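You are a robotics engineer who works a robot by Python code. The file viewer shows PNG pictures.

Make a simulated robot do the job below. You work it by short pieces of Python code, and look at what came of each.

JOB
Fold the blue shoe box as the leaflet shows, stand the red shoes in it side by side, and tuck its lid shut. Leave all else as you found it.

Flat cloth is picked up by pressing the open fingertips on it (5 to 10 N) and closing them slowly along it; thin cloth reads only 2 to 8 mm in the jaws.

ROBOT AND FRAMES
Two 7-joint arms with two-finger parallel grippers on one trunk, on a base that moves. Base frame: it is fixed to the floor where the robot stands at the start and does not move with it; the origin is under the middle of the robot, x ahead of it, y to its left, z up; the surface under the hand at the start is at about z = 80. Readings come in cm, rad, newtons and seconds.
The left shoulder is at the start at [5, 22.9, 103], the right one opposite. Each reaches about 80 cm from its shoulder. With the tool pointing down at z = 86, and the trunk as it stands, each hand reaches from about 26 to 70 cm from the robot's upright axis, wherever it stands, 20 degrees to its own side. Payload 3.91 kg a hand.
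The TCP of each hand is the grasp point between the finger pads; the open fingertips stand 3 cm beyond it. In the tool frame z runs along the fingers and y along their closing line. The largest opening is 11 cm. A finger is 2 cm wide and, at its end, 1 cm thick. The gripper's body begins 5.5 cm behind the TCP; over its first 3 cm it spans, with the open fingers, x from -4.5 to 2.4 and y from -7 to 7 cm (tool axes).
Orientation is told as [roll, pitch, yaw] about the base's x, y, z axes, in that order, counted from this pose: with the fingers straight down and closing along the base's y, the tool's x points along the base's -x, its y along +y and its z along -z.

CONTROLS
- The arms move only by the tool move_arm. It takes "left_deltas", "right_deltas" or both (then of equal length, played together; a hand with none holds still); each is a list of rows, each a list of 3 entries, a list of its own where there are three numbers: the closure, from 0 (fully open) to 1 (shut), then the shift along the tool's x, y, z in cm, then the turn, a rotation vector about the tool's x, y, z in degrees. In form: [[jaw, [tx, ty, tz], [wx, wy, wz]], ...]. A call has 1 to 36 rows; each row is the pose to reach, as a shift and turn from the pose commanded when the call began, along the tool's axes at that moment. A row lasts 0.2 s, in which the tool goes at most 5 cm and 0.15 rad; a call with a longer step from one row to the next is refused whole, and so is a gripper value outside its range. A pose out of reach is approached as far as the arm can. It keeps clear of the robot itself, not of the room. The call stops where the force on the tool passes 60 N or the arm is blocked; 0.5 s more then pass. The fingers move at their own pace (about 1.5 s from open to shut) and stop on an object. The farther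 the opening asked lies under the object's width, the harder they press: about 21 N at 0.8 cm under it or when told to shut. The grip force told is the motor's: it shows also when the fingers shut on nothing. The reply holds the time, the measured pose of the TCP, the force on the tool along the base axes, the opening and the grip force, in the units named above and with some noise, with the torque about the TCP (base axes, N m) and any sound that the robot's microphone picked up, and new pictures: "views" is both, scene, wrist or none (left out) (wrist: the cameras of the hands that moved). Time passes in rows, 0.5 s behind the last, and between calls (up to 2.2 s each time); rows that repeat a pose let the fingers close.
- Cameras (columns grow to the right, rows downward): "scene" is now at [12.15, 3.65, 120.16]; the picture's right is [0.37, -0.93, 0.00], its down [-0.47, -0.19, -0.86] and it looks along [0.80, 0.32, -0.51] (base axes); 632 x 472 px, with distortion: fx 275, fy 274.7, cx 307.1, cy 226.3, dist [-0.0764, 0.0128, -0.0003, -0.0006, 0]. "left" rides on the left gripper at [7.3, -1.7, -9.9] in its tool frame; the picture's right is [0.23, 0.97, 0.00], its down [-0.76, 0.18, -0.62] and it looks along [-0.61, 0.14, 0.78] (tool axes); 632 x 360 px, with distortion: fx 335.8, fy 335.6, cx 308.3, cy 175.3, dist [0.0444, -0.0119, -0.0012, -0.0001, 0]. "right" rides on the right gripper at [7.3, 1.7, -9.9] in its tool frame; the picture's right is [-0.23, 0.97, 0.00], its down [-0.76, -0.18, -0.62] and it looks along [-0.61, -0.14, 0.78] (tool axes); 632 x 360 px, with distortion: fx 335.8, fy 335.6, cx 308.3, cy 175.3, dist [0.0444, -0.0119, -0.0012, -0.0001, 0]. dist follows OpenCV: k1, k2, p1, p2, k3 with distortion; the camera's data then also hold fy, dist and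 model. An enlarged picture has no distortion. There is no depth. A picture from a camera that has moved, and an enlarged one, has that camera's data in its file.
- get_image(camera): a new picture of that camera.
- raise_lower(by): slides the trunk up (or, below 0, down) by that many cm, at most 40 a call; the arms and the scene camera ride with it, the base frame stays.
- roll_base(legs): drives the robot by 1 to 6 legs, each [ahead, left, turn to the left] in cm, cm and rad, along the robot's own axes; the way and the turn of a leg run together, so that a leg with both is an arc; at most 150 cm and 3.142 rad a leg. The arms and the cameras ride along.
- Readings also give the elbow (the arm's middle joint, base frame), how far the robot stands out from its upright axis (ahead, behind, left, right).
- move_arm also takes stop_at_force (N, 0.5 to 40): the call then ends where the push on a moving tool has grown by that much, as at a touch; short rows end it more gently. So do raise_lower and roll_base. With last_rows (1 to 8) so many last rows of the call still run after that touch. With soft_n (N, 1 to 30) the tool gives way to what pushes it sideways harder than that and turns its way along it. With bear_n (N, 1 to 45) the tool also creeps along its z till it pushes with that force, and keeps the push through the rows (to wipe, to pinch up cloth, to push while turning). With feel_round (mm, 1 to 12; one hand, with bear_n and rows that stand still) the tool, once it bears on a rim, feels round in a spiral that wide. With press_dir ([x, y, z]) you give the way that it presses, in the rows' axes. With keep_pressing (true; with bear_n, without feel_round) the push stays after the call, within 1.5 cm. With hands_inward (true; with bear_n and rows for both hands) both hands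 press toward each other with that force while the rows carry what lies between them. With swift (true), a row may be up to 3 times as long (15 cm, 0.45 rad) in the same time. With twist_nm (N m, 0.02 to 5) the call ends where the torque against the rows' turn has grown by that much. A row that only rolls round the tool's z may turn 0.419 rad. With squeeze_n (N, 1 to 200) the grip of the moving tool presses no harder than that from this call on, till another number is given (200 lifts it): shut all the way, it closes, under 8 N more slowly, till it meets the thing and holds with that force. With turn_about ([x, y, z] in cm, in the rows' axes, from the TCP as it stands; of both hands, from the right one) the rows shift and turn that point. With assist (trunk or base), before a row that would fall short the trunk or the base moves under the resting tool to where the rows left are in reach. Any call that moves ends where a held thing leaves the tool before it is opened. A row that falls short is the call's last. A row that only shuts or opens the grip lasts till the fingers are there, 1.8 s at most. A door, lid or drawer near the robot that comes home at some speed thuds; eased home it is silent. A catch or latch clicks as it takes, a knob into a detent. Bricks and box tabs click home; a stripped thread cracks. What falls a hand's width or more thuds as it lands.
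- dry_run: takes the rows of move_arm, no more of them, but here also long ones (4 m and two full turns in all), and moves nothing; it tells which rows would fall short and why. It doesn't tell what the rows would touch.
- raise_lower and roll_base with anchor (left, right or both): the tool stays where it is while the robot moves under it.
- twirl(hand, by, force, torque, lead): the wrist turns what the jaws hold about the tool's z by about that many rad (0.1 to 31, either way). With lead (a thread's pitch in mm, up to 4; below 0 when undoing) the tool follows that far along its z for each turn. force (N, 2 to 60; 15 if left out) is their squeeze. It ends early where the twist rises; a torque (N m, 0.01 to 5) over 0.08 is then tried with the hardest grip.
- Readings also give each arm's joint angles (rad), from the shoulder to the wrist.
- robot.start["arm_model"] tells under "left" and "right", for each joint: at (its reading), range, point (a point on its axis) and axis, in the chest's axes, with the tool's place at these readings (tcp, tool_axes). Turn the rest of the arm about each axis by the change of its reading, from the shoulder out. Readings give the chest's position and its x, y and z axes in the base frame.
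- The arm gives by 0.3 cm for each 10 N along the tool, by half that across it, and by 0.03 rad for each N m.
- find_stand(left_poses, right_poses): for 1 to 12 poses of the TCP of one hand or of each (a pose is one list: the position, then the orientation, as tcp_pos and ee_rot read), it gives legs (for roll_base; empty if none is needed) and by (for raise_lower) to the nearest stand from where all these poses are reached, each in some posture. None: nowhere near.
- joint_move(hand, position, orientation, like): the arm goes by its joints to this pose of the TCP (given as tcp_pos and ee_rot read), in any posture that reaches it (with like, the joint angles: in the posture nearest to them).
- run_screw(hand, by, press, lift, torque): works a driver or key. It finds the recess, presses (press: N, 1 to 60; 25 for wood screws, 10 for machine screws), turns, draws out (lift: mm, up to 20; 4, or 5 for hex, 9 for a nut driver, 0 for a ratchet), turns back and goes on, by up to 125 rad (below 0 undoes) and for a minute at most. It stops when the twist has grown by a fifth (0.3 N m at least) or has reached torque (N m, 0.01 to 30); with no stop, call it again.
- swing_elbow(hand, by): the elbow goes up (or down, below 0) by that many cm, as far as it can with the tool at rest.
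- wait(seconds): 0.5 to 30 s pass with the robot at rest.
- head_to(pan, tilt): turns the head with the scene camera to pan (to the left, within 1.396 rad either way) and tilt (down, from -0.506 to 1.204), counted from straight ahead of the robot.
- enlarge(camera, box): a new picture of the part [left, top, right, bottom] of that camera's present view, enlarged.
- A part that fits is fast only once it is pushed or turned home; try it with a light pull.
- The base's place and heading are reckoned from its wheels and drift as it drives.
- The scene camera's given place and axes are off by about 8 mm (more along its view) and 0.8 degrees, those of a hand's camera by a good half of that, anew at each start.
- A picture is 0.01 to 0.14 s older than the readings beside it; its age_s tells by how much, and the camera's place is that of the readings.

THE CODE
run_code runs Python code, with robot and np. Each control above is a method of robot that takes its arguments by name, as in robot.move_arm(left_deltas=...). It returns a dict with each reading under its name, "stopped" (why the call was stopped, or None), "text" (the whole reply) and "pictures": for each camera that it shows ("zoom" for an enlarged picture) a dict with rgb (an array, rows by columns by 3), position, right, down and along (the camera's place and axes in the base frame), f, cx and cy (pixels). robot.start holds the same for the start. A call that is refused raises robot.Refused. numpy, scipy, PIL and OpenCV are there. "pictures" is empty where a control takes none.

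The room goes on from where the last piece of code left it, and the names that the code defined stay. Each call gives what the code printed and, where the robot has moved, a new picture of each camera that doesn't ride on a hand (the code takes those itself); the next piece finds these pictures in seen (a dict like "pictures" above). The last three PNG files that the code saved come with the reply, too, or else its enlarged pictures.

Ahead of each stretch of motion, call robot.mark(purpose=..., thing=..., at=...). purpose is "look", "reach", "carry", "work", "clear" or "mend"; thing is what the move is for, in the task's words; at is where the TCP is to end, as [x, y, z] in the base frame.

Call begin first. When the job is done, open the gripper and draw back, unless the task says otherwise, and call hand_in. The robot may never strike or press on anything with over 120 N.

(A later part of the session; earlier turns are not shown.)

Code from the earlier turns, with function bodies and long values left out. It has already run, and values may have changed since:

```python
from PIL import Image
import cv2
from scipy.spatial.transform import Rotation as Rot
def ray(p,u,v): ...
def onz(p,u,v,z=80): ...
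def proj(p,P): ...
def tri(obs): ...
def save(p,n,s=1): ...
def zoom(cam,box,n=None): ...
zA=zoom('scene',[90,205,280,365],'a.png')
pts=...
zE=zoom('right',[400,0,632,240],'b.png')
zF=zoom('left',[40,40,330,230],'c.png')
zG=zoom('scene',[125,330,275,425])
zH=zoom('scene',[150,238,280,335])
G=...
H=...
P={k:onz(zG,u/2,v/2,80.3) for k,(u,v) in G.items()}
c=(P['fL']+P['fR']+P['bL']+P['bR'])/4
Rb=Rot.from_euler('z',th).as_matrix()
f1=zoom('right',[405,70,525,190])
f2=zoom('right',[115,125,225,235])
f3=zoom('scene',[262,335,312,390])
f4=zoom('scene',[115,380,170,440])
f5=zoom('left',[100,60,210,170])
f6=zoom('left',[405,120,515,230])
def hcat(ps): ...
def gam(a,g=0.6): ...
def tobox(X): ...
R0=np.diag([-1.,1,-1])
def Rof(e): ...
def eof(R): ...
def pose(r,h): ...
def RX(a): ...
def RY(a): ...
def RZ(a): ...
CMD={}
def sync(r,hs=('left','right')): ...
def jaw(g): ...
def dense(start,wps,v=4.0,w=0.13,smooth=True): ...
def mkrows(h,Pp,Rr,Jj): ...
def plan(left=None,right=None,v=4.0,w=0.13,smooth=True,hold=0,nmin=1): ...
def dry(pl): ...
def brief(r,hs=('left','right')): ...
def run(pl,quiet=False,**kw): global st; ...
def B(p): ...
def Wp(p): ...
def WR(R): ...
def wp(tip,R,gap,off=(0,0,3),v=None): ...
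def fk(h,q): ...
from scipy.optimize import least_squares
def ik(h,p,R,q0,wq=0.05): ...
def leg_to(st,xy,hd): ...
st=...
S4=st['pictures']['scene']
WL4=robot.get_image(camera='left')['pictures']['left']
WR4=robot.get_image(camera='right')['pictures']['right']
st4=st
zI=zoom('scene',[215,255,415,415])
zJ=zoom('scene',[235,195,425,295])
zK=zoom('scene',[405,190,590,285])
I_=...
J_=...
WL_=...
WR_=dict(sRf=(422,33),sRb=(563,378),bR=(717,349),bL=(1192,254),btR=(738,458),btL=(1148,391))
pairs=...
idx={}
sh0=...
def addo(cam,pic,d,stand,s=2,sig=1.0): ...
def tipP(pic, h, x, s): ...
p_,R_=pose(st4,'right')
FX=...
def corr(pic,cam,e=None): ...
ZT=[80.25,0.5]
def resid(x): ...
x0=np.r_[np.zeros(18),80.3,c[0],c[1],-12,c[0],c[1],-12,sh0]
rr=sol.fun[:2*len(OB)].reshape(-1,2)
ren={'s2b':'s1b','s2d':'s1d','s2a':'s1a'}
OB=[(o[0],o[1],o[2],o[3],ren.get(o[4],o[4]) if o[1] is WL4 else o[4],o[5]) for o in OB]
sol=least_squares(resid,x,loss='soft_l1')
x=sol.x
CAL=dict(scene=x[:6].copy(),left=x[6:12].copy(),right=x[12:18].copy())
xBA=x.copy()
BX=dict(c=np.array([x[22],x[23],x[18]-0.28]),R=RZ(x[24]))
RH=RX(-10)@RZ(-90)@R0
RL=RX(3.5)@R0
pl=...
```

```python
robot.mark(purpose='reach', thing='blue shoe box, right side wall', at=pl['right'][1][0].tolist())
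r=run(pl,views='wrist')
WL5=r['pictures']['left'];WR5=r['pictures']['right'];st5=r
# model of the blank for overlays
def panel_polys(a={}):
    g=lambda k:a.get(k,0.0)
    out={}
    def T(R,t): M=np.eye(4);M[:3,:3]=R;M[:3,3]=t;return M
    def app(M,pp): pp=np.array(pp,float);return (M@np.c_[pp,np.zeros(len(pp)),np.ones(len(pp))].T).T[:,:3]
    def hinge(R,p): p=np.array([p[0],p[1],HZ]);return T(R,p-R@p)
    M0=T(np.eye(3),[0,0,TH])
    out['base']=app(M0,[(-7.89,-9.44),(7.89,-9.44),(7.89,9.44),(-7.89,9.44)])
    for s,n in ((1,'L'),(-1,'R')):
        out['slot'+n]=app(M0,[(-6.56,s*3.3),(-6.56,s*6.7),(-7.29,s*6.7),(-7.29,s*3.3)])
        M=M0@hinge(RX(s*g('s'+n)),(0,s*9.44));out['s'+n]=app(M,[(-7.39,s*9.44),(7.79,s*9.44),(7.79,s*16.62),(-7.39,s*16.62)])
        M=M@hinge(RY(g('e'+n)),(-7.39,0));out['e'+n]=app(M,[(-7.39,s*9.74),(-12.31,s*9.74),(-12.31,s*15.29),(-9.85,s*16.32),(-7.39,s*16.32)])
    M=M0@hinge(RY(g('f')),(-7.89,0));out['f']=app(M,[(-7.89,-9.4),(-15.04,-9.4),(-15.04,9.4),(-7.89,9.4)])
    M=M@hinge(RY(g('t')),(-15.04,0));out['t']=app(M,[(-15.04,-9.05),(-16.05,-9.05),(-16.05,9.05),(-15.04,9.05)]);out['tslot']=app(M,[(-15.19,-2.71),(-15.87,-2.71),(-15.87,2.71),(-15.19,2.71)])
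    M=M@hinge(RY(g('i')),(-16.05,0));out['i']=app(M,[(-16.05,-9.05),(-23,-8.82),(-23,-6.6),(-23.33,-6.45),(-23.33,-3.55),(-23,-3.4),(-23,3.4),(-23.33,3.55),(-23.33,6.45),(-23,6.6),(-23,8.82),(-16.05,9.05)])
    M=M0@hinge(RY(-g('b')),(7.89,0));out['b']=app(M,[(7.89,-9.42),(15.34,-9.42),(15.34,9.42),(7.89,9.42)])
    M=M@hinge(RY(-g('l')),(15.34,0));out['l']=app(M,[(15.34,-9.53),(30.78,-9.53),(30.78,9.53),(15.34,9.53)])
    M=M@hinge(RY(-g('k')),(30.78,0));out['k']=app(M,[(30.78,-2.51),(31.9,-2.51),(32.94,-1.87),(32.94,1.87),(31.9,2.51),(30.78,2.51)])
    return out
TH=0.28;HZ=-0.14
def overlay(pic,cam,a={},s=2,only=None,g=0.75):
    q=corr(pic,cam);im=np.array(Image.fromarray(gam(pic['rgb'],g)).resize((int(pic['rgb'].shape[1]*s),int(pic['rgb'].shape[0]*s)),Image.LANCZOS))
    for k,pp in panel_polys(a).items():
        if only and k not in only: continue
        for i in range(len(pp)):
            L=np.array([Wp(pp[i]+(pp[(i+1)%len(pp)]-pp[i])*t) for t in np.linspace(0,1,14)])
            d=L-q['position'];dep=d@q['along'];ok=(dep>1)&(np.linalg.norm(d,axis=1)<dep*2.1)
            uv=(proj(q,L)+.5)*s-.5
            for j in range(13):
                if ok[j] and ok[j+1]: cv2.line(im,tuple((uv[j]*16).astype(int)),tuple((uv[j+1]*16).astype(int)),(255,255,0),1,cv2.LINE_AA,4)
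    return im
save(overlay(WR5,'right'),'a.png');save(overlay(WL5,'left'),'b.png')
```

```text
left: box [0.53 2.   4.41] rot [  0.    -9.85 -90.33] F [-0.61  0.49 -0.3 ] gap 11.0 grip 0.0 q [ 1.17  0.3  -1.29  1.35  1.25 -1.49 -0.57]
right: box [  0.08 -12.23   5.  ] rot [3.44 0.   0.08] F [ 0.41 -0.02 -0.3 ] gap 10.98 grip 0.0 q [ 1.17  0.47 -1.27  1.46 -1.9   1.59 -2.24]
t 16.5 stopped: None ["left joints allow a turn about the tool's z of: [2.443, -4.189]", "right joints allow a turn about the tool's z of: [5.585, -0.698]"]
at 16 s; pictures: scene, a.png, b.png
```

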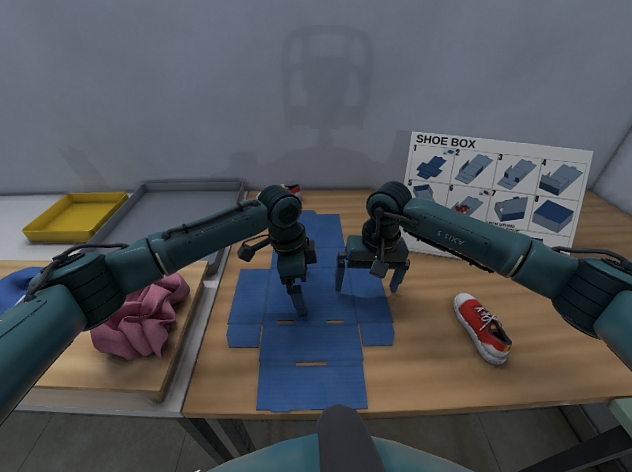

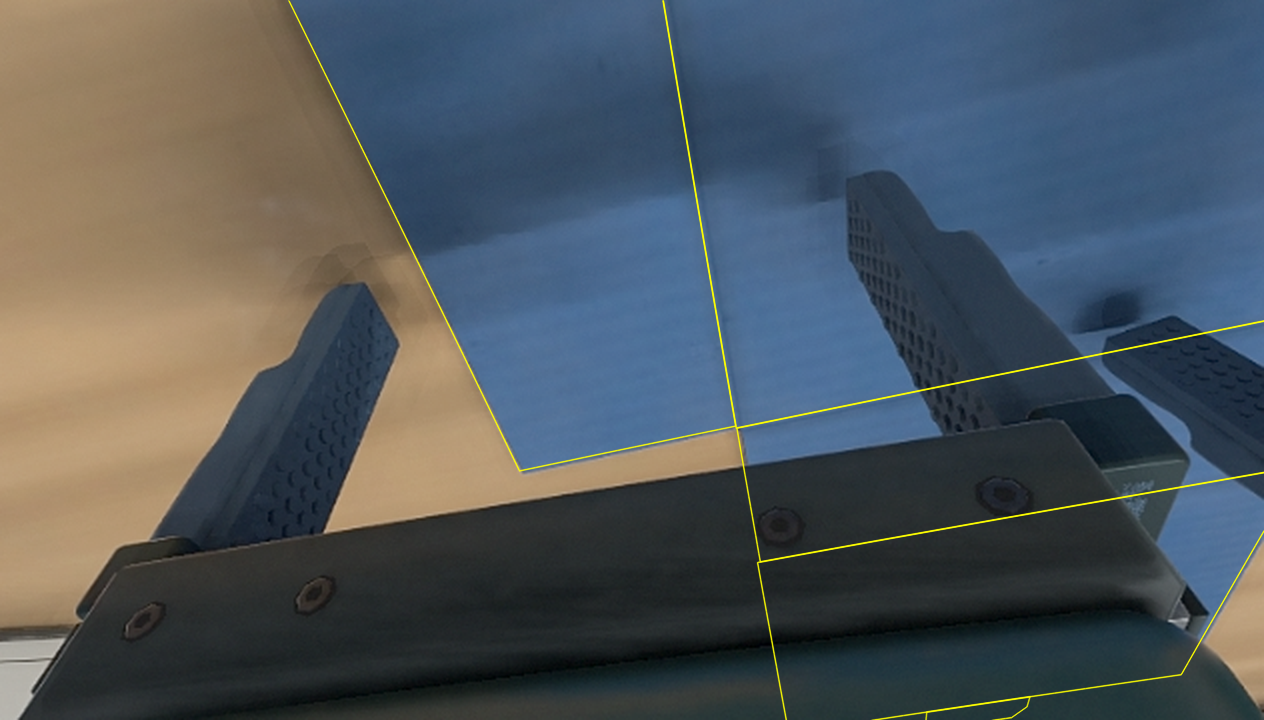

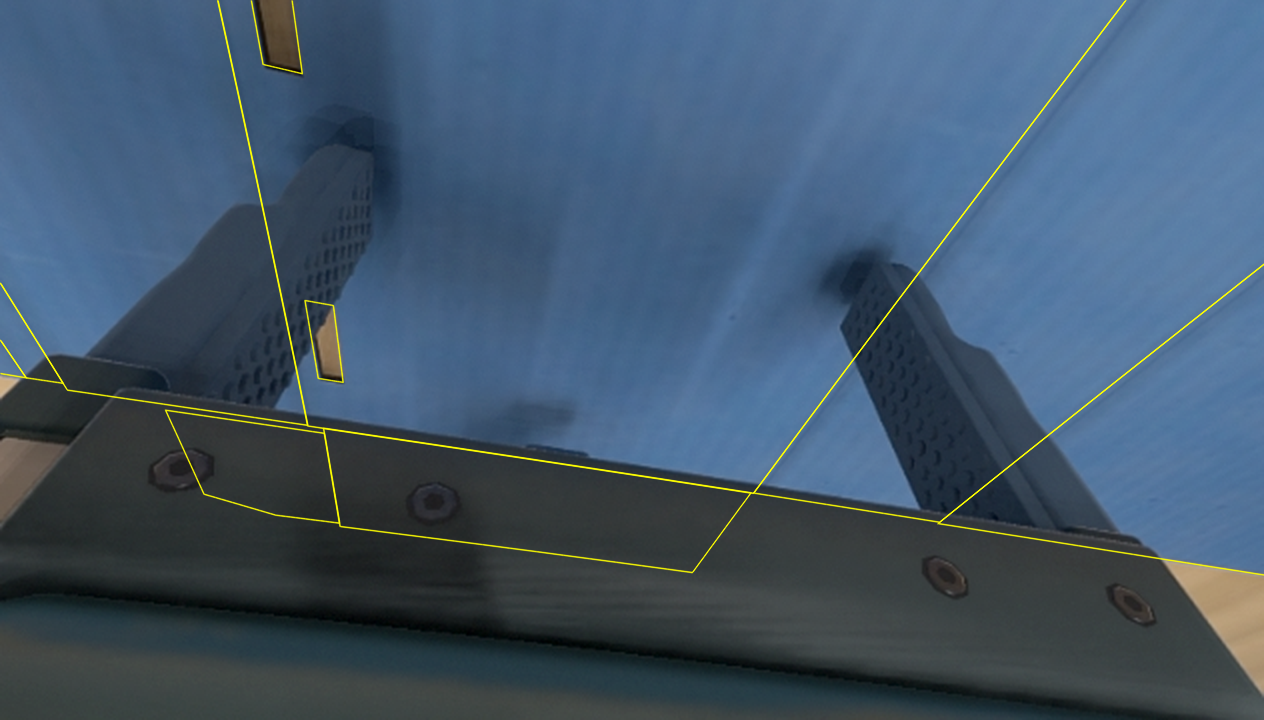

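```python
def tool_pt(r,h,off=(0,0,3)):
    p_,R_=pose(r,h);return B(p_+R_@np.array(off,float))
def still(h,n=3):
    return {h:([[CMD[h][2],[0,0,0],[0,0,0]]]*n,CMD[h],None)}
def hold(h,n=12,rows=5):
    d=CMD[h][1].T@np.array([0,0,-1.])
    return run(still(h,rows),bear_n=n,press_dir=d.tolist(),keep_pressing=True)
robot.mark(purpose='work', thing='blue shoe box, hold its floor down', at=wp((0.4,1.5,0.4),RH,11)[0].tolist())
r=run(plan(left=[wp((0.4,1.5,-0.2),RH,11)],v=0.3),stop_at_force=3)
print(tool_pt(r,'left',(1,0,3)))
r=hold('left');print(tool_pt(r,'left',(1,0,3)))
robot.mark(purpose='reach', thing='blue shoe box, right side wall', at=wp((0.2,-17.0,0),RL,11,off=(0,-5.5,3))[0].tolist())
r=run(plan(right=[wp((0.2,-17.1,0.5),RL,11,off=(0,-5.5,3),v=0.5),wp((0.2,-17.1,-0.4),RL,11,off=(0,-5.5,3))],v=0.15),stop_at_force=2,views='wrist')
print(tool_pt(r,'right',(0,-5.5,3)));brief(r)
save(overlay(r['pictures']['right'],'right'),'a.png')
```

```text
left: box [0.52 2.07 3.61] rot [  0.    -9.85 -90.33] F [-0.15 -0.75  0.3 ] gap 11.0 grip 0.0 q [ 1.16  0.3  -1.29  1.35  1.25 -1.48 -0.58]
t 17.9 stopped: stopped in row 5 (left hand): the force on the tool changed by as much as was asked; the commanded pose now lies on the row's line, as far along as the tool got ["left joints allow a turn about the tool's z of: [2.443, -4.189]", "stopped in row 5 (left hand): the force on the tool changed by as much as was asked; the commanded pose now lies on the row's line, as far along as the tool got"]
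[0.52 2.54 0.48]
left: box [0.31 2.16 3.74] rot [  0.    -9.85 -90.22] F [-0.97  1.74 10.9 ] gap 11.0 grip 0.2 q [ 1.15  0.3  -1.29  1.34  1.24 -1.48 -0.58]
t 19.0 stopped: None ["left joints allow a turn about the tool's z of: [2.443, -4.189]"]
[0.31 2.63 0.61]
right: box [ -0.04 -11.76   3.59] rot [ 3.32 -0.06 -0.03] F [-1.   0.4  0.3] gap 10.97 grip 0.1 q [ 1.15  0.45 -1.29  1.44 -1.92  1.56 -2.23]
t 20.8 stopped: stopped in row 6 (right hand): the force on the tool changed by as much as was asked; the commanded pose now lies on the row's line, as far along as the tool got ["right joints allow a turn about the tool's z of: [5.585, -0.698]", "stopped in row 6 (right hand): the force on the tool changed by as much as was asked; the commanded pose now lies on the row's line, as far along as the tool got"]
[ -0.04 -17.08   0.27]
left: box [0.31 2.16 3.74] rot [  0.    -9.85 -90.22] F [-1.66  1.6  11.6 ] gap 11.0 grip 0.0 q [ 1.15  0.3  -1.29  1.34  1.24 -1.48 -0.58]
right: box [ -0.04 -11.76   3.59] rot [ 3.32 -0.06 -0.03] F [-1.   0.4  0.3] gap 10.97 grip 0.1 q [ 1.15  0.45 -1.29  1.44 -1.92  1.56 -2.23]
t 20.8 stopped: stopped in row 6 (right hand): the force on the tool changed by as much as was asked; the commanded pose now lies on the row's line, as far along as the tool got ["right joints allow a turn about the tool's z of: [5.585, -0.698]", "stopped in row 6 (right hand): the force on the tool changed by as much as was asked; the commanded pose now lies on the row's line, as far along as the tool got"]
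at 21 s; pictures: scene, a.png
```

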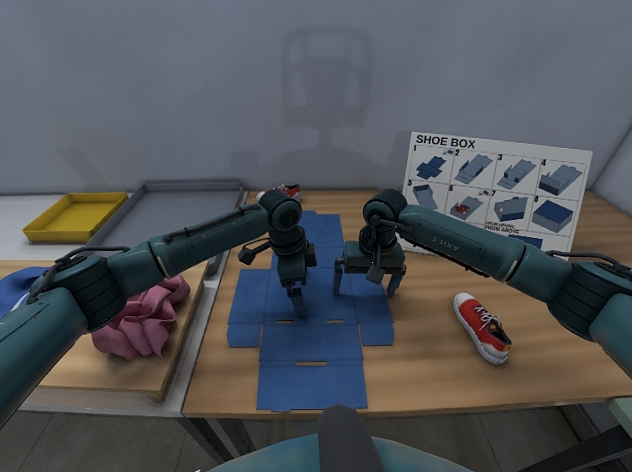

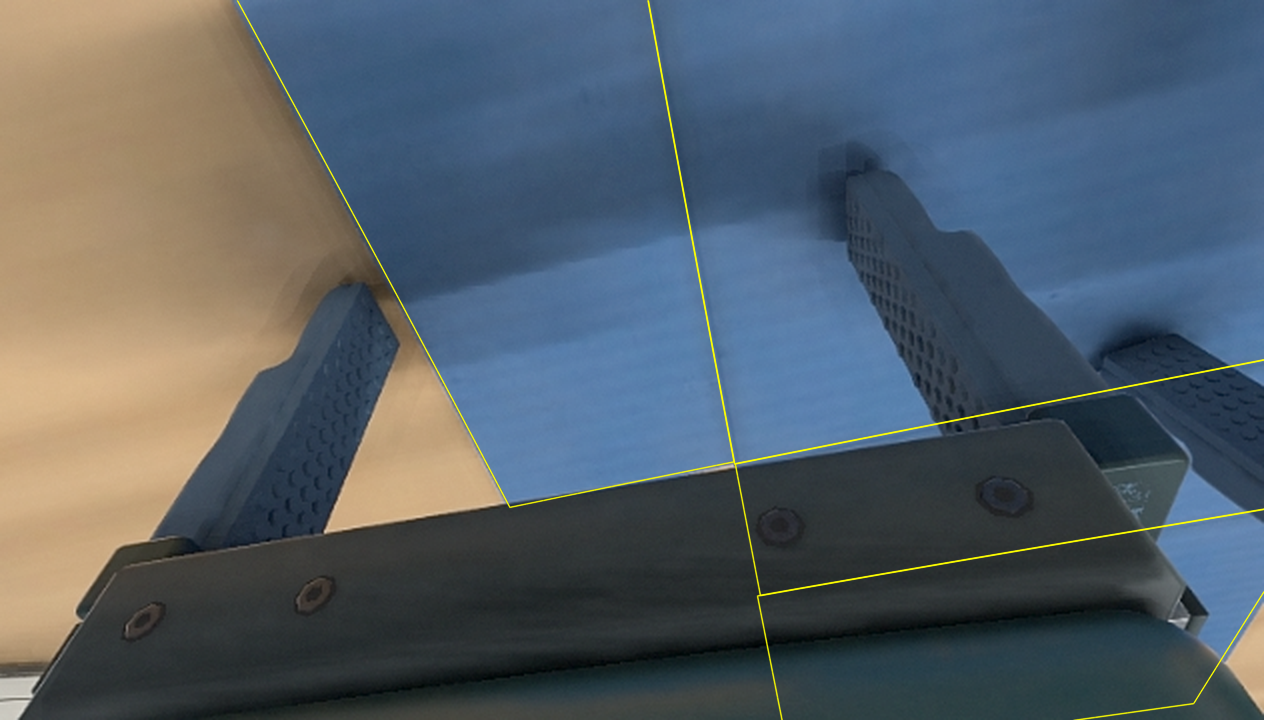

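```python
ZT=[80.23,0.04]
addo('right',WR5,dict(sRb=(520,472),bR=(739,431)),1,2,0.8)
sol=least_squares(resid,xBA,loss='soft_l1');x=sol.x;xBA=x.copy()
print('rms',np.sqrt(np.mean(sol.fun**2)));print(x[:18].reshape(3,6),x[18],x[19:25])
for (a,b),s in zip(pairs,x[25:].reshape(-1,2)): print(a,s,end='; ')
CAL=dict(scene=x[:6].copy(),left=x[6:12].copy(),right=x[12:18].copy())
BX=dict(c=np.array([x[22],x[23],79.95]),R=RZ(x[24]))
def cmd_pt(h,off=(0,0,3)): return B(CMD[h][0]+CMD[h][1]@np.array(off,float))
def cmd_R(h): return BX['R'].T@CMD[h][1]
robot.mark(purpose='work', thing='blue shoe box, fold the right side wall up', at=wp((0,-14.5,4.5),RL,11,off=(0,-5.5,3))[0].tolist())
t0=cmd_pt('right',(0,-5.5,3));Rc=cmd_R('right');print(t0)
r=run(plan(right=[wp(t0+[0,0.9,0],Rc,11,off=(0,-5.5,3))],v=0.12),stop_at_force=4)
t1=tool_pt(r,'right',(0,-5.5,3));print(t1);brief(r)
```

```text
rms 0.6197966041607585
[[-1.05  1.07  0.09 -0.11 -0.69 -0.29]
 [-0.19  0.12 -0.33  0.15 -0.06 -0.12]
 [ 0.19 -0.36 -0.86 -0.21  0.23  0.22]] 80.17756197750316 [ 72.41  13.08 -11.35  71.65  12.01 -11.69]
sLb [ 7.76 16.57]; bL [7.87 9.41]; sLf [-7.37 16.57]; eL1 [-12.28  15.26]; eL2 [-12.28   9.72]; topL [-15.     9.36]; slotA [-15.14   2.7 ]; slotC [-15.83   2.71]; inL [-22.94   8.8 ]; s1a [-6.55  6.68]; s1b [-6.53  3.3 ]; s1c [-7.27  6.7 ]; s1d [-7.26  3.29]; fL [-7.87  9.41]; lidL [30.6  9.5]; tk3 [32.82  1.87]; tk1 [30.73  2.5 ]; btL [15.29  9.48]; [  0.03 -17.12   0.02]
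right: box [ -0.09 -11.39   3.6 ] rot [ 3.21 -0.17 -0.05] F [-0.79 -2.1   0.2 ] gap 10.98 grip 0.1 q [ 1.15  0.44 -1.29  1.44 -1.92  1.56 -2.22]
t 23.0 stopped: stopped in row 8 (right hand): the force on the tool changed by as much as was asked; the commanded pose now lies on the row's line, as far along as the tool got ["right joints allow a turn about the tool's z of: [5.585, -0.698]", "stopped in row 8 (right hand): the force on the tool changed by as much as was asked; the commanded pose now lies on the row's line, as far along as the tool got"]
[ -0.09 -16.71   0.3 ]
left: box [0.39 2.12 3.48] rot [  0.    -9.85 -90.24] F [-2.11  1.3  12.1 ] gap 11.0 grip 0.1 q [ 1.15  0.3  -1.29  1.34  1.24 -1.48 -0.58]
right: box [ -0.09 -11.39   3.6 ] rot [ 3.21 -0.17 -0.05] F [-0.79 -2.1   0.2 ] gap 10.98 grip 0.1 q [ 1.15  0.44 -1.29  1.44 -1.92  1.56 -2.22]
t 23.0 stopped: stopped in row 8 (right hand): the force on the tool changed by as much as was asked; the commanded pose now lies on the row's line, as far along as the tool got ["right joints allow a turn about the tool's z of: [5.585, -0.698]", "stopped in row 8 (right hand): the force on the tool changed by as much as was asked; the commanded pose now lies on the row's line, as far along as the tool got"]
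at 23 s; pictures: scene
```

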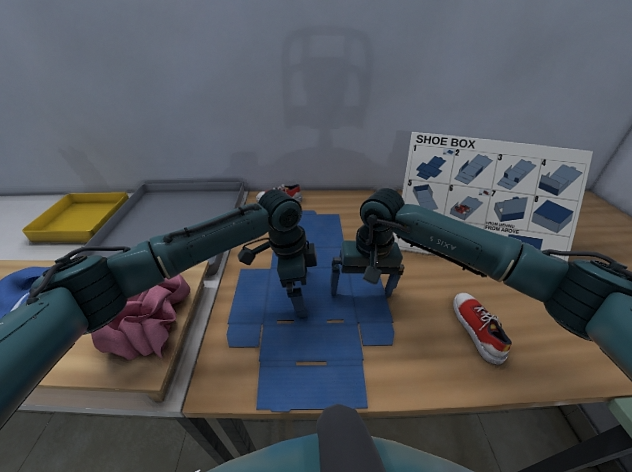

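```python
r=robot.get_image(camera='right');print(r['text'])
zz=zoom('right',[140,105,260,215]);save(overlay(zz,'right',g=0.6),'a.png')
p_=r['pictures']['right'];print(B(p_['position']),B(WR5['position']))
zs=zoom('scene',[365,270,415,315]);save(overlay(zs,'scene',g=0.6),'b.png')
print(st['text'])
```

```text
taken
[ -7.29 -10.09  13.62] [ -7.12 -11.03  14.76]
time: 23.0
left_tcp_pos: [72.46, 14.01, 83.43]
left_ee_rot: [0.0, -0.172, -1.779]
left_ft_force: [-1.8, 1.7, 12.1]
left_still pressing with: 12
left_moment: [0.17, 0.09, 0.01]
left_finger_gap: 11.0
left_gripper_force: 0.1
left_joint angles: [1.154, 0.298, -1.29, 1.342, 1.244, -1.475, -0.581]
left_elbow: [60.94, 44.54, 101.41]
right_tcp_pos: [69.25, 0.88, 83.55]
right_ee_rot: [0.056, -0.003, -0.205]
right_ft_force: [-1.2, -1.9, 0.2]
right_moment: [-0.01, 0.0, 0.04]
right_finger_gap: 10.98
right_gripper_force: 0.1
right_joint angles: [1.154, 0.442, -1.29, 1.438, -1.922, 1.564, -2.224]
right_elbow: [45.51, -18.01, 101.79]
right joints allow a turn about the tool's z of: [5.585, -0.698]
trunk travel left (down, up): [-35.2, 15.1]
robot x, y, heading: [21.87, 22.06, -0.224]
stands out: [58.1, 29.5, 37.1, 41.4]
chest position: [22.01, 22.21, 113.16]
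chest axes: [[0.9751, -0.2219, 0.0012], [0.2219, 0.9751, 0.0], [-0.0012, 0.0003, 1.0]]
head pan, tilt: [-0.002, 0.649]
stopped in row 8 (right hand): the force on the tool changed by as much as was asked; the commanded pose now lies on the row's line, as far along as the tool got
at 23 s; pictures: a.png, b.png
```

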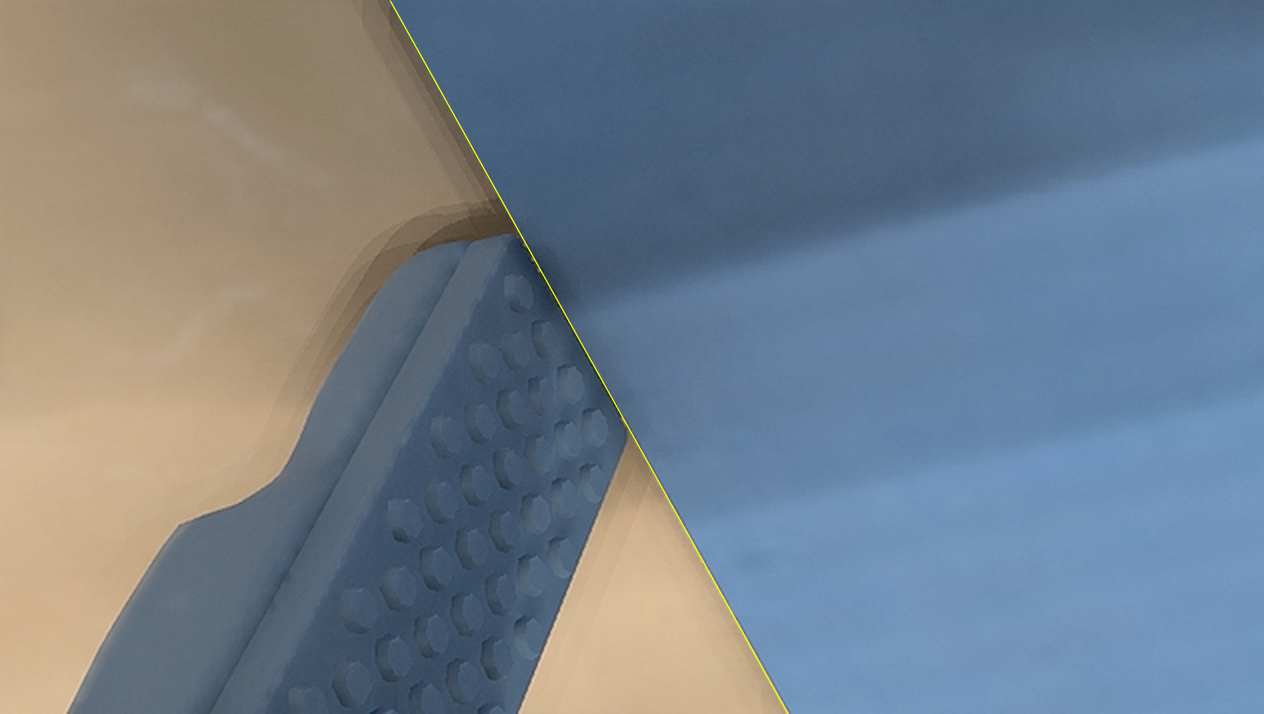

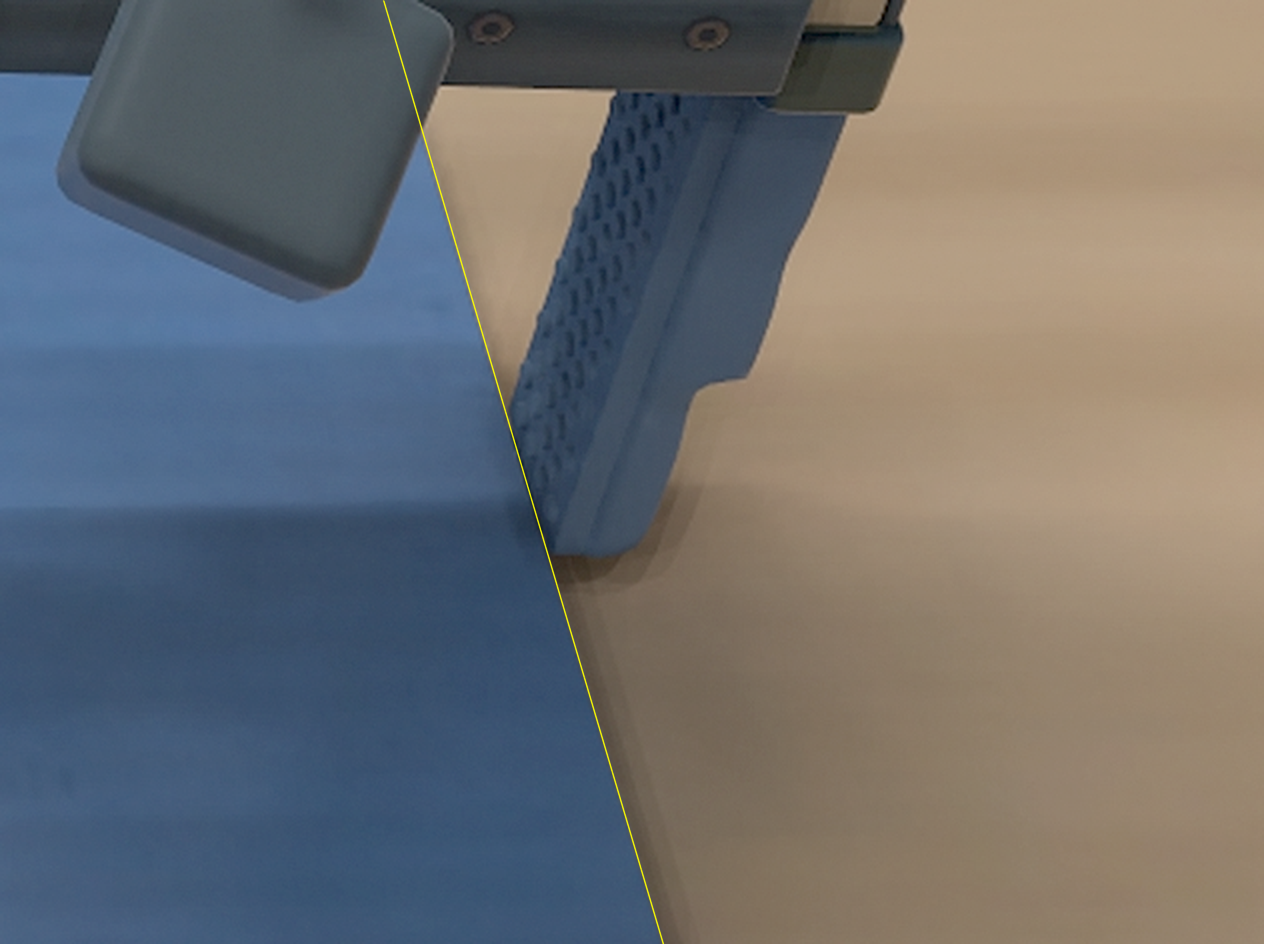

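```python
t0=cmd_pt('right',(0,-5.5,3));Rc=cmd_R('right')
r=run(plan(right=[wp(t0+[0,0.03,-0.25],Rc,11,off=(0,-5.5,3))],v=0.15,hold=2))
print(tool_pt(r,'right',(0,-5.5,3)))
zz=zoom('right',[140,105,260,215]);save(overlay(zz,'right',g=0.6),'a.png')
```

```text
right: box [  0.03 -11.23   3.44] rot [ 2.92 -0.17  0.06] F [1.63 0.03 3.6 ] gap 10.98 grip 0.0 q [ 1.15  0.44 -1.29  1.44 -1.93  1.56 -2.23]
t 23.9 stopped: None ["right joints allow a turn about the tool's z of: [5.585, -0.698]"]
[  0.04 -16.57   0.16]
at 24 s; pictures: scene, a.png
```

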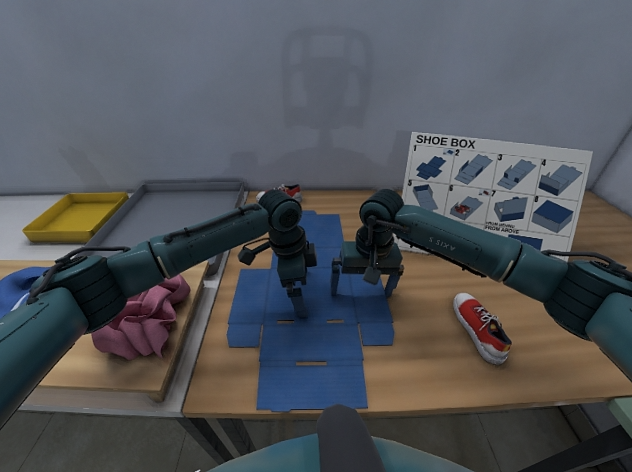

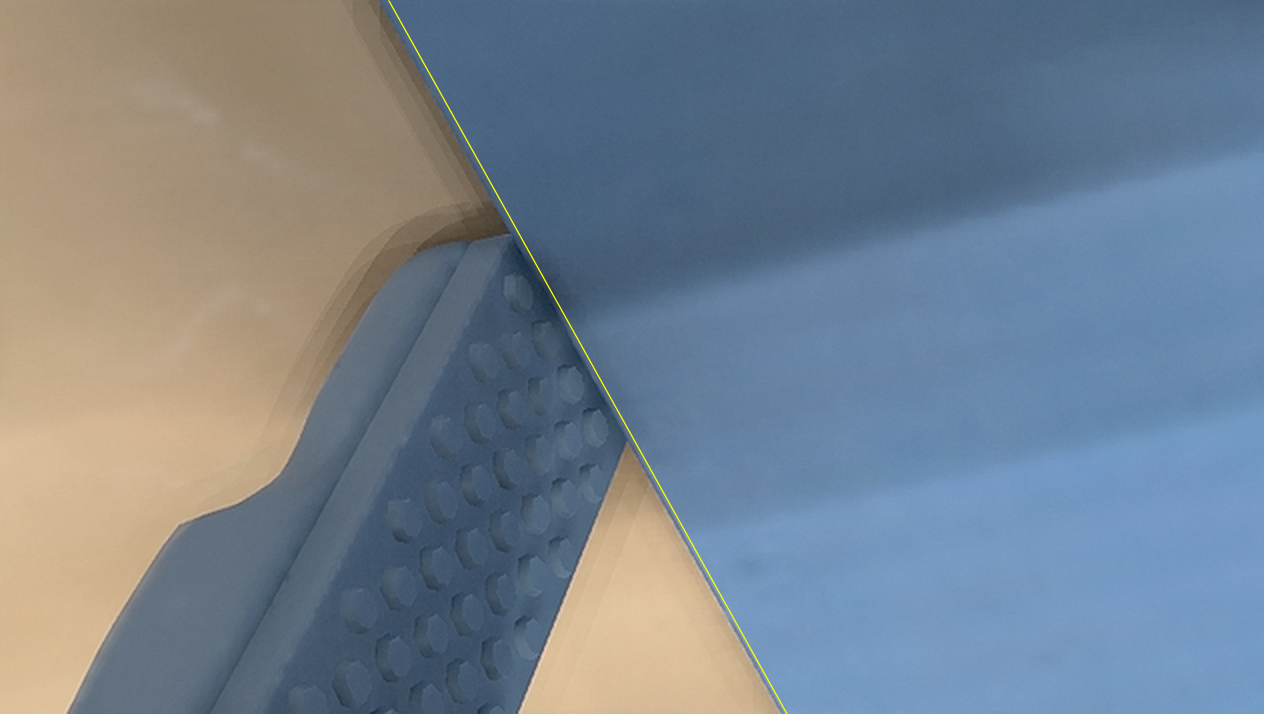

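```python
t0=cmd_pt('right',(0,-5.5,3))+[0,0.22,0.12];Rc=cmd_R('right');LW=7.17
def arcR(a): return t0+[0,LW*(1-np.cos(np.radians(a))),LW*np.sin(np.radians(a))]
W=[wp(t0,Rc,11,off=(0,-5.5,3),v=0.13)]+[wp(arcR(a),Rc,11,off=(0,-5.5,3),v=0.3 if a<6 else 0.6) for a in (2,5,10,15,20,25)]
r=run(plan(right=W,smooth=False,hold=2),views='wrist');brief(r,('left',))
print(tool_pt(r,'right',(0,-5.5,3)),arcR(25),r['right_moment'])
save(overlay(r['pictures']['right'],'right',dict(sR=25)),'a.png')
zs=zoom('scene',[270,240,430,370]);save(overlay(zs,'scene',dict(sR=25)),'b.png')
```

```text
right: box [  0.15 -10.44   6.4 ] rot [ 3.21 -0.11 -0.11] F [ 0.32 -0.55  0.4 ] gap 10.98 grip 0.1 q [ 1.2   0.42 -1.27  1.45 -1.89  1.62 -2.2 ]
t 27.0 stopped: None ["right joints allow a turn about the tool's z of: [5.411, -0.698]"]
left: box [0.4  2.12 3.48] rot [  0.    -9.85 -90.24] F [-2.25  1.99 12.3 ] gap 11.0 grip 0.1 q [ 1.15  0.3  -1.29  1.34  1.24 -1.48 -0.58]
t 27.0 stopped: None ["right joints allow a turn about the tool's z of: [5.411, -0.698]"]
[  0.15 -15.76   3.1 ] [ -0.09 -15.79   3.2 ] [-0.02, 0.0, -0.04]
at 27 s; pictures: scene, a.png, b.png
```

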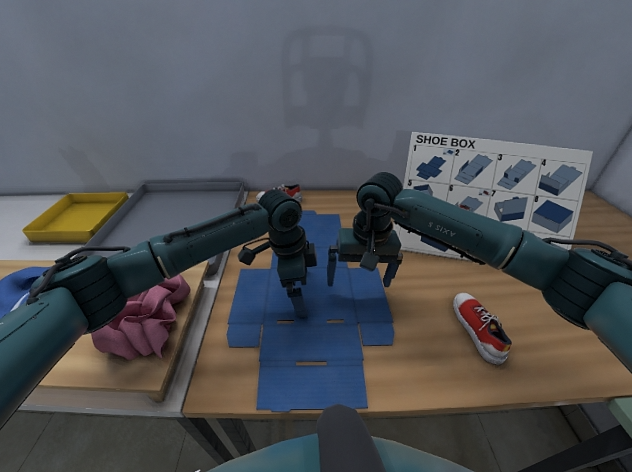

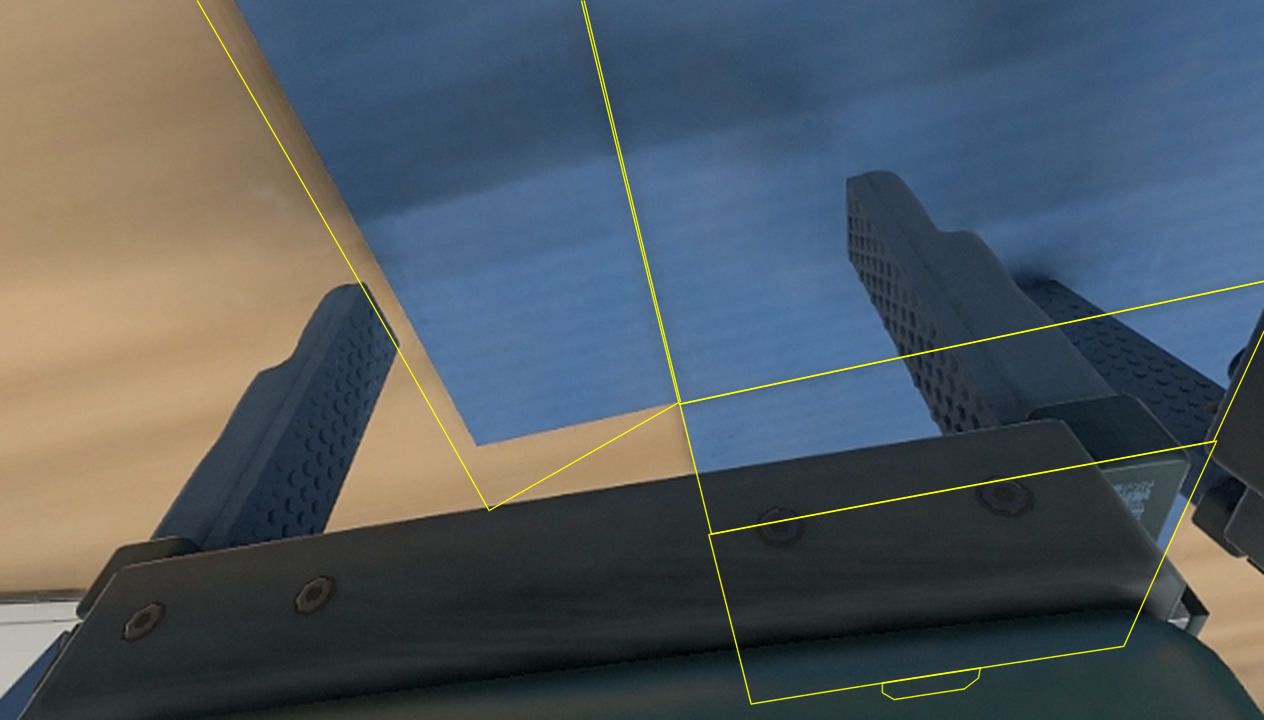

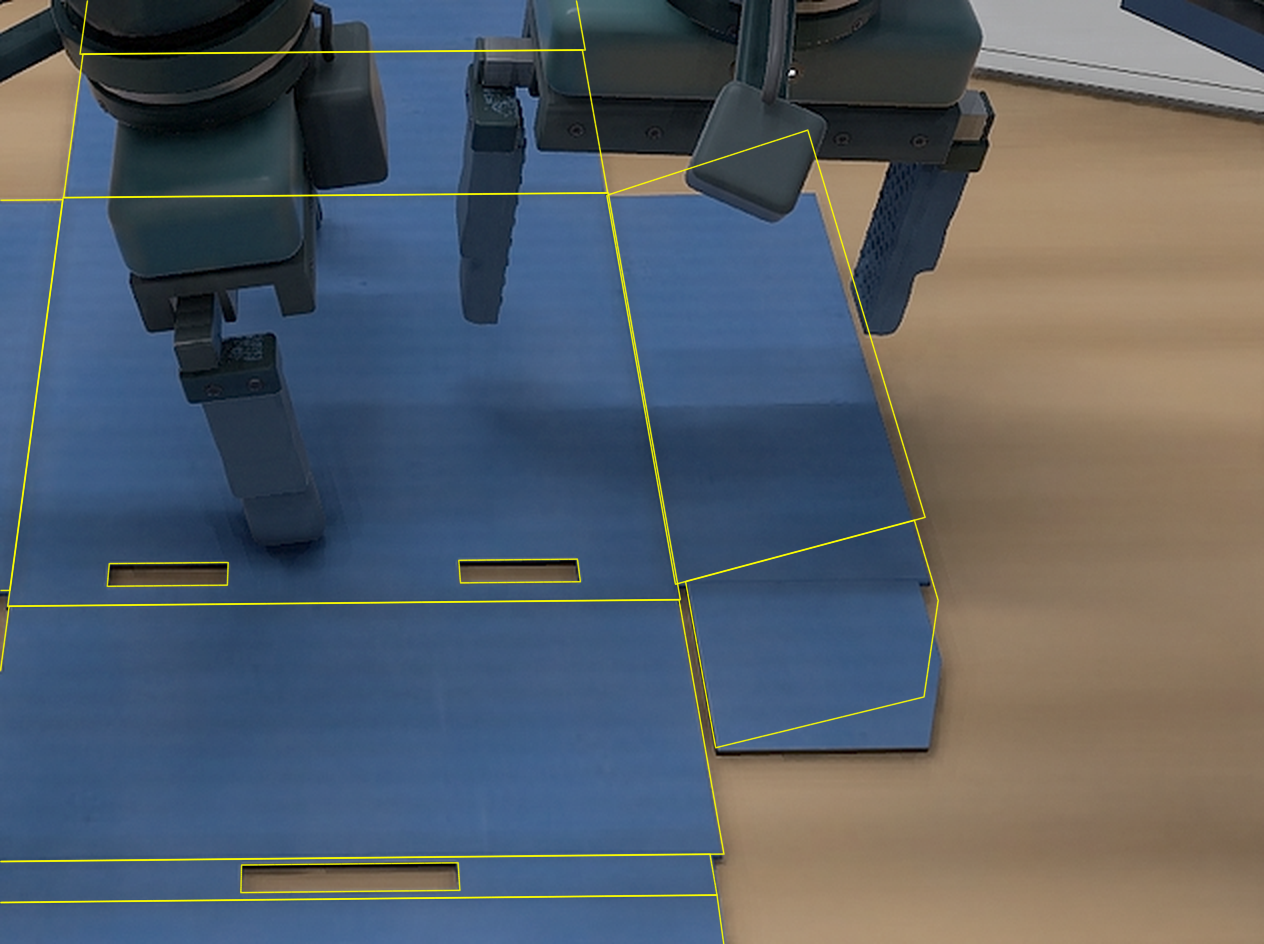

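```python
OFR=(0,-5.5,3);RL=RX(2.0)@R0
robot.mark(purpose='mend', thing='blue shoe box, take the right side wall edge again', at=wp((0.2,-16.6,0),RL,11,off=OFR)[0].tolist())
r=run(plan(right=[wp((0.1,-16.95,0.8),RL,11,off=OFR,v=1.0),wp((0.1,-16.95,-0.4),RL,11,off=OFR,v=0.15)],smooth=False),stop_at_force=2.5)
print(tool_pt(r,'right',OFR),r['right_moment'])
r=robot.move_arm(right_deltas=[[0,[0,0,0],[0,0,0]]]*4,bear_n=6,press_dir=(CMD['right'][1].T@BX['R']@[0,1,0]).tolist(),keep_pressing=True);st=r;sync(r,('right',));brief(r)
print(tool_pt(r,'right',OFR),r['right_moment'])
zz=zoom('right',[140,105,260,215]);save(overlay(zz,'right',g=0.6),'a.png')
zs=zoom('scene',[365,270,415,315]);save(gam(zs['rgb']),'b.png',2)
```

```text
right: box [  0.41 -11.46   3.31] rot [ 2.12  0.34 -0.22] F [-0.22  0.06  1.3 ] gap 10.98 grip 0.0 q [ 1.17  0.43 -1.31  1.4  -1.92  1.57 -2.23]
t 29.6 stopped: stopped in row 8 (right hand): the force on the tool changed by as much as was asked; the commanded pose now lies on the row's line, as far along as the tool got ["right joints allow a turn about the tool's z of: [5.585, -0.698]", "stopped in row 8 (right hand): the force on the tool changed by as much as was asked; the commanded pose now lies on the row's line, as far along as the tool got"]
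[  0.37 -16.84   0.11] [-0.05, 0.02, -0.05]
left: box [0.4  2.12 3.48] rot [  0.    -9.74 -90.24] F [-2.76  2.49 12.4 ] gap 11.0 grip 0.0 q [ 1.15  0.3  -1.29  1.34  1.24 -1.48 -0.58]
right: box [  0.3  -11.19   3.31] rot [ 1.89  0.4  -0.28] F [ 1.05 -5.09 -0.4 ] gap 10.98 grip 0.1 q [ 1.17  0.42 -1.31  1.4  -1.92  1.57 -2.23]
t 30.7 stopped: None ["right joints allow a turn about the tool's z of: [5.585, -0.698]"]
[  0.26 -16.59   0.13] [-0.17, 0.01, 0.02]
at 31 s; pictures: scene, a.png, b.png
```

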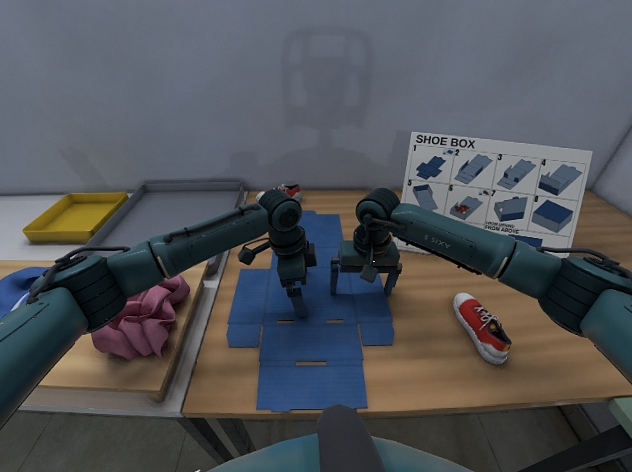

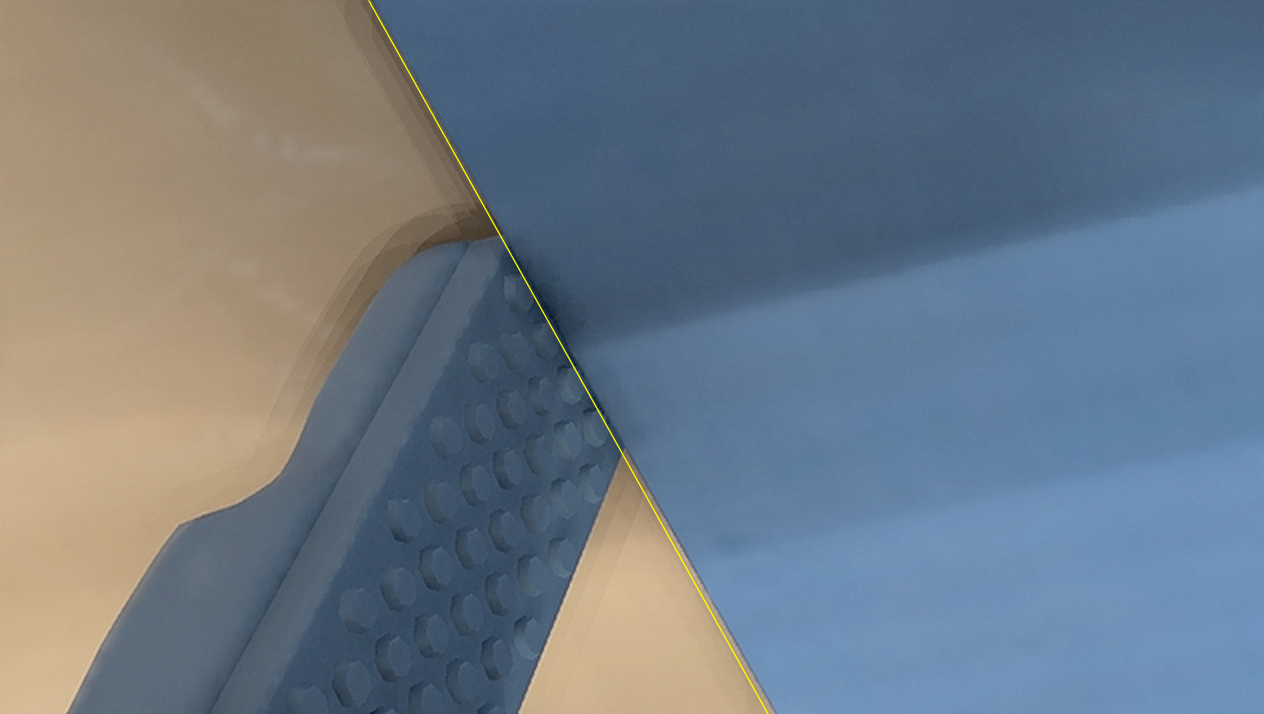

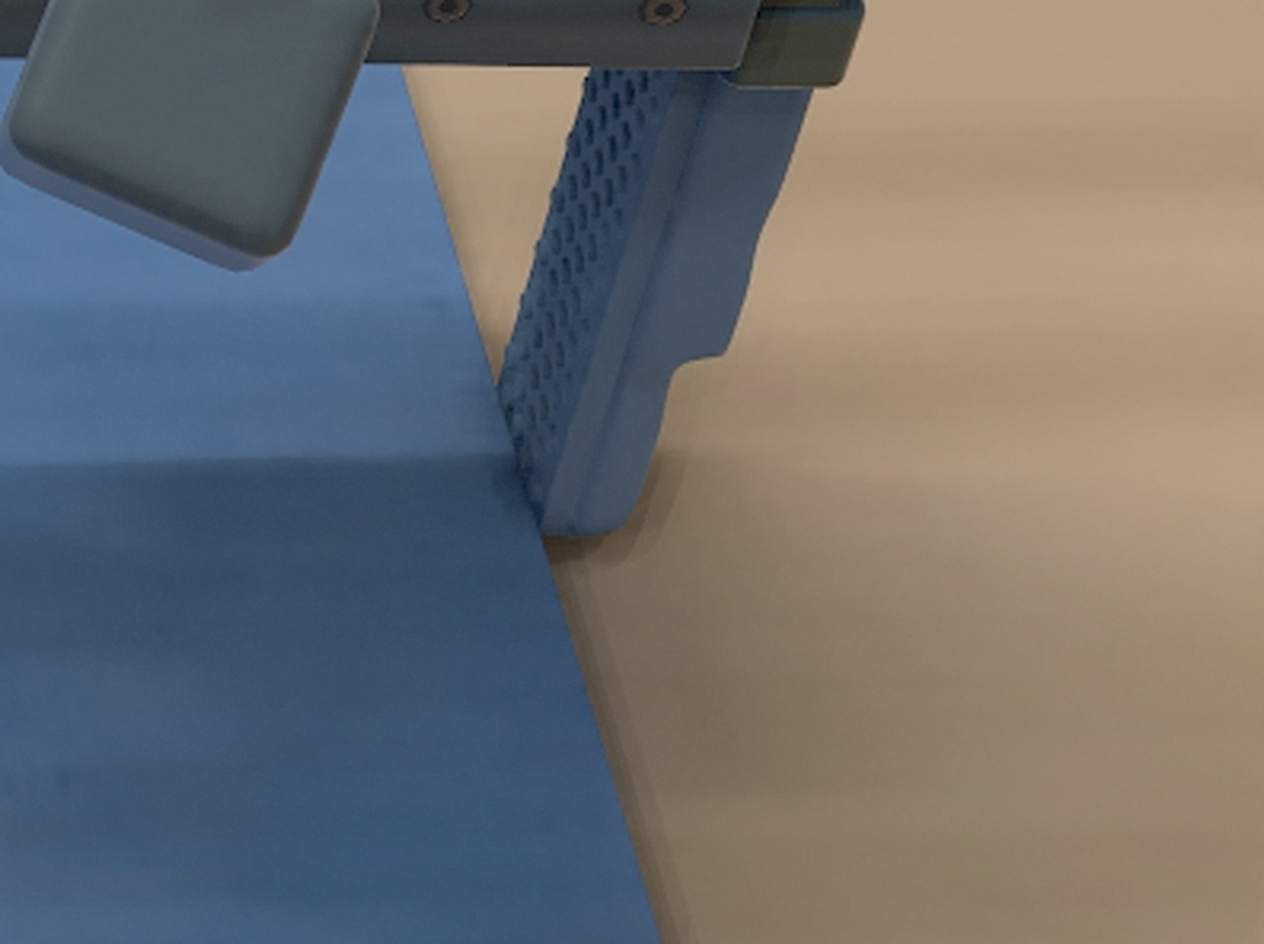

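```python
robot.mark(purpose='work', thing='blue shoe box, fold the right side wall up', at=wp((0,-14.5,4.5),RL,11,off=OFR)[0].tolist())
t0=cmd_pt('right',OFR);Rc=cmd_R('right')
pdir=(CMD['right'][1].T@BX['R']@[0,1,0]).tolist()
W=[wp(arcR(a),Rc,11,off=OFR,v=0.25) for a in (3,6,9)]
r=run(plan(right=W,smooth=False,hold=2),bear_n=6,press_dir=pdir,keep_pressing=True,views='wrist');brief(r,('left',))
print(tool_pt(r,'right',OFR),r['right_moment'])
zz=zoom('right',[140,105,260,215]);save(gam(zz['rgb']),'a.png',2)
zs=zoom('scene',[340,255,420,355]);save(overlay(zs,'scene',dict(sR=9)),'b.png')
```

```text
right: box [  0.41 -11.1    4.38] rot [ 1.78  0.23 -0.11] F [ 1.08 -6.72 -1.3 ] gap 10.98 grip 0.0 q [ 1.18  0.42 -1.3   1.41 -1.91  1.59 -2.22]
t 32.3 stopped: None ["right joints allow a turn about the tool's z of: [5.585, -0.698]"]
left: box [0.4  2.12 3.48] rot [  0.    -9.74 -90.24] F [-0.58  1.82 12.  ] gap 11.0 grip 0.0 q [ 1.15  0.3  -1.29  1.34  1.24 -1.48 -0.58]
t 32.3 stopped: None ["right joints allow a turn about the tool's z of: [5.585, -0.698]"]
[  0.39 -16.5    1.21] [-0.16, -0.05, 0.08]
at 32 s; pictures: scene, a.png, b.png
```

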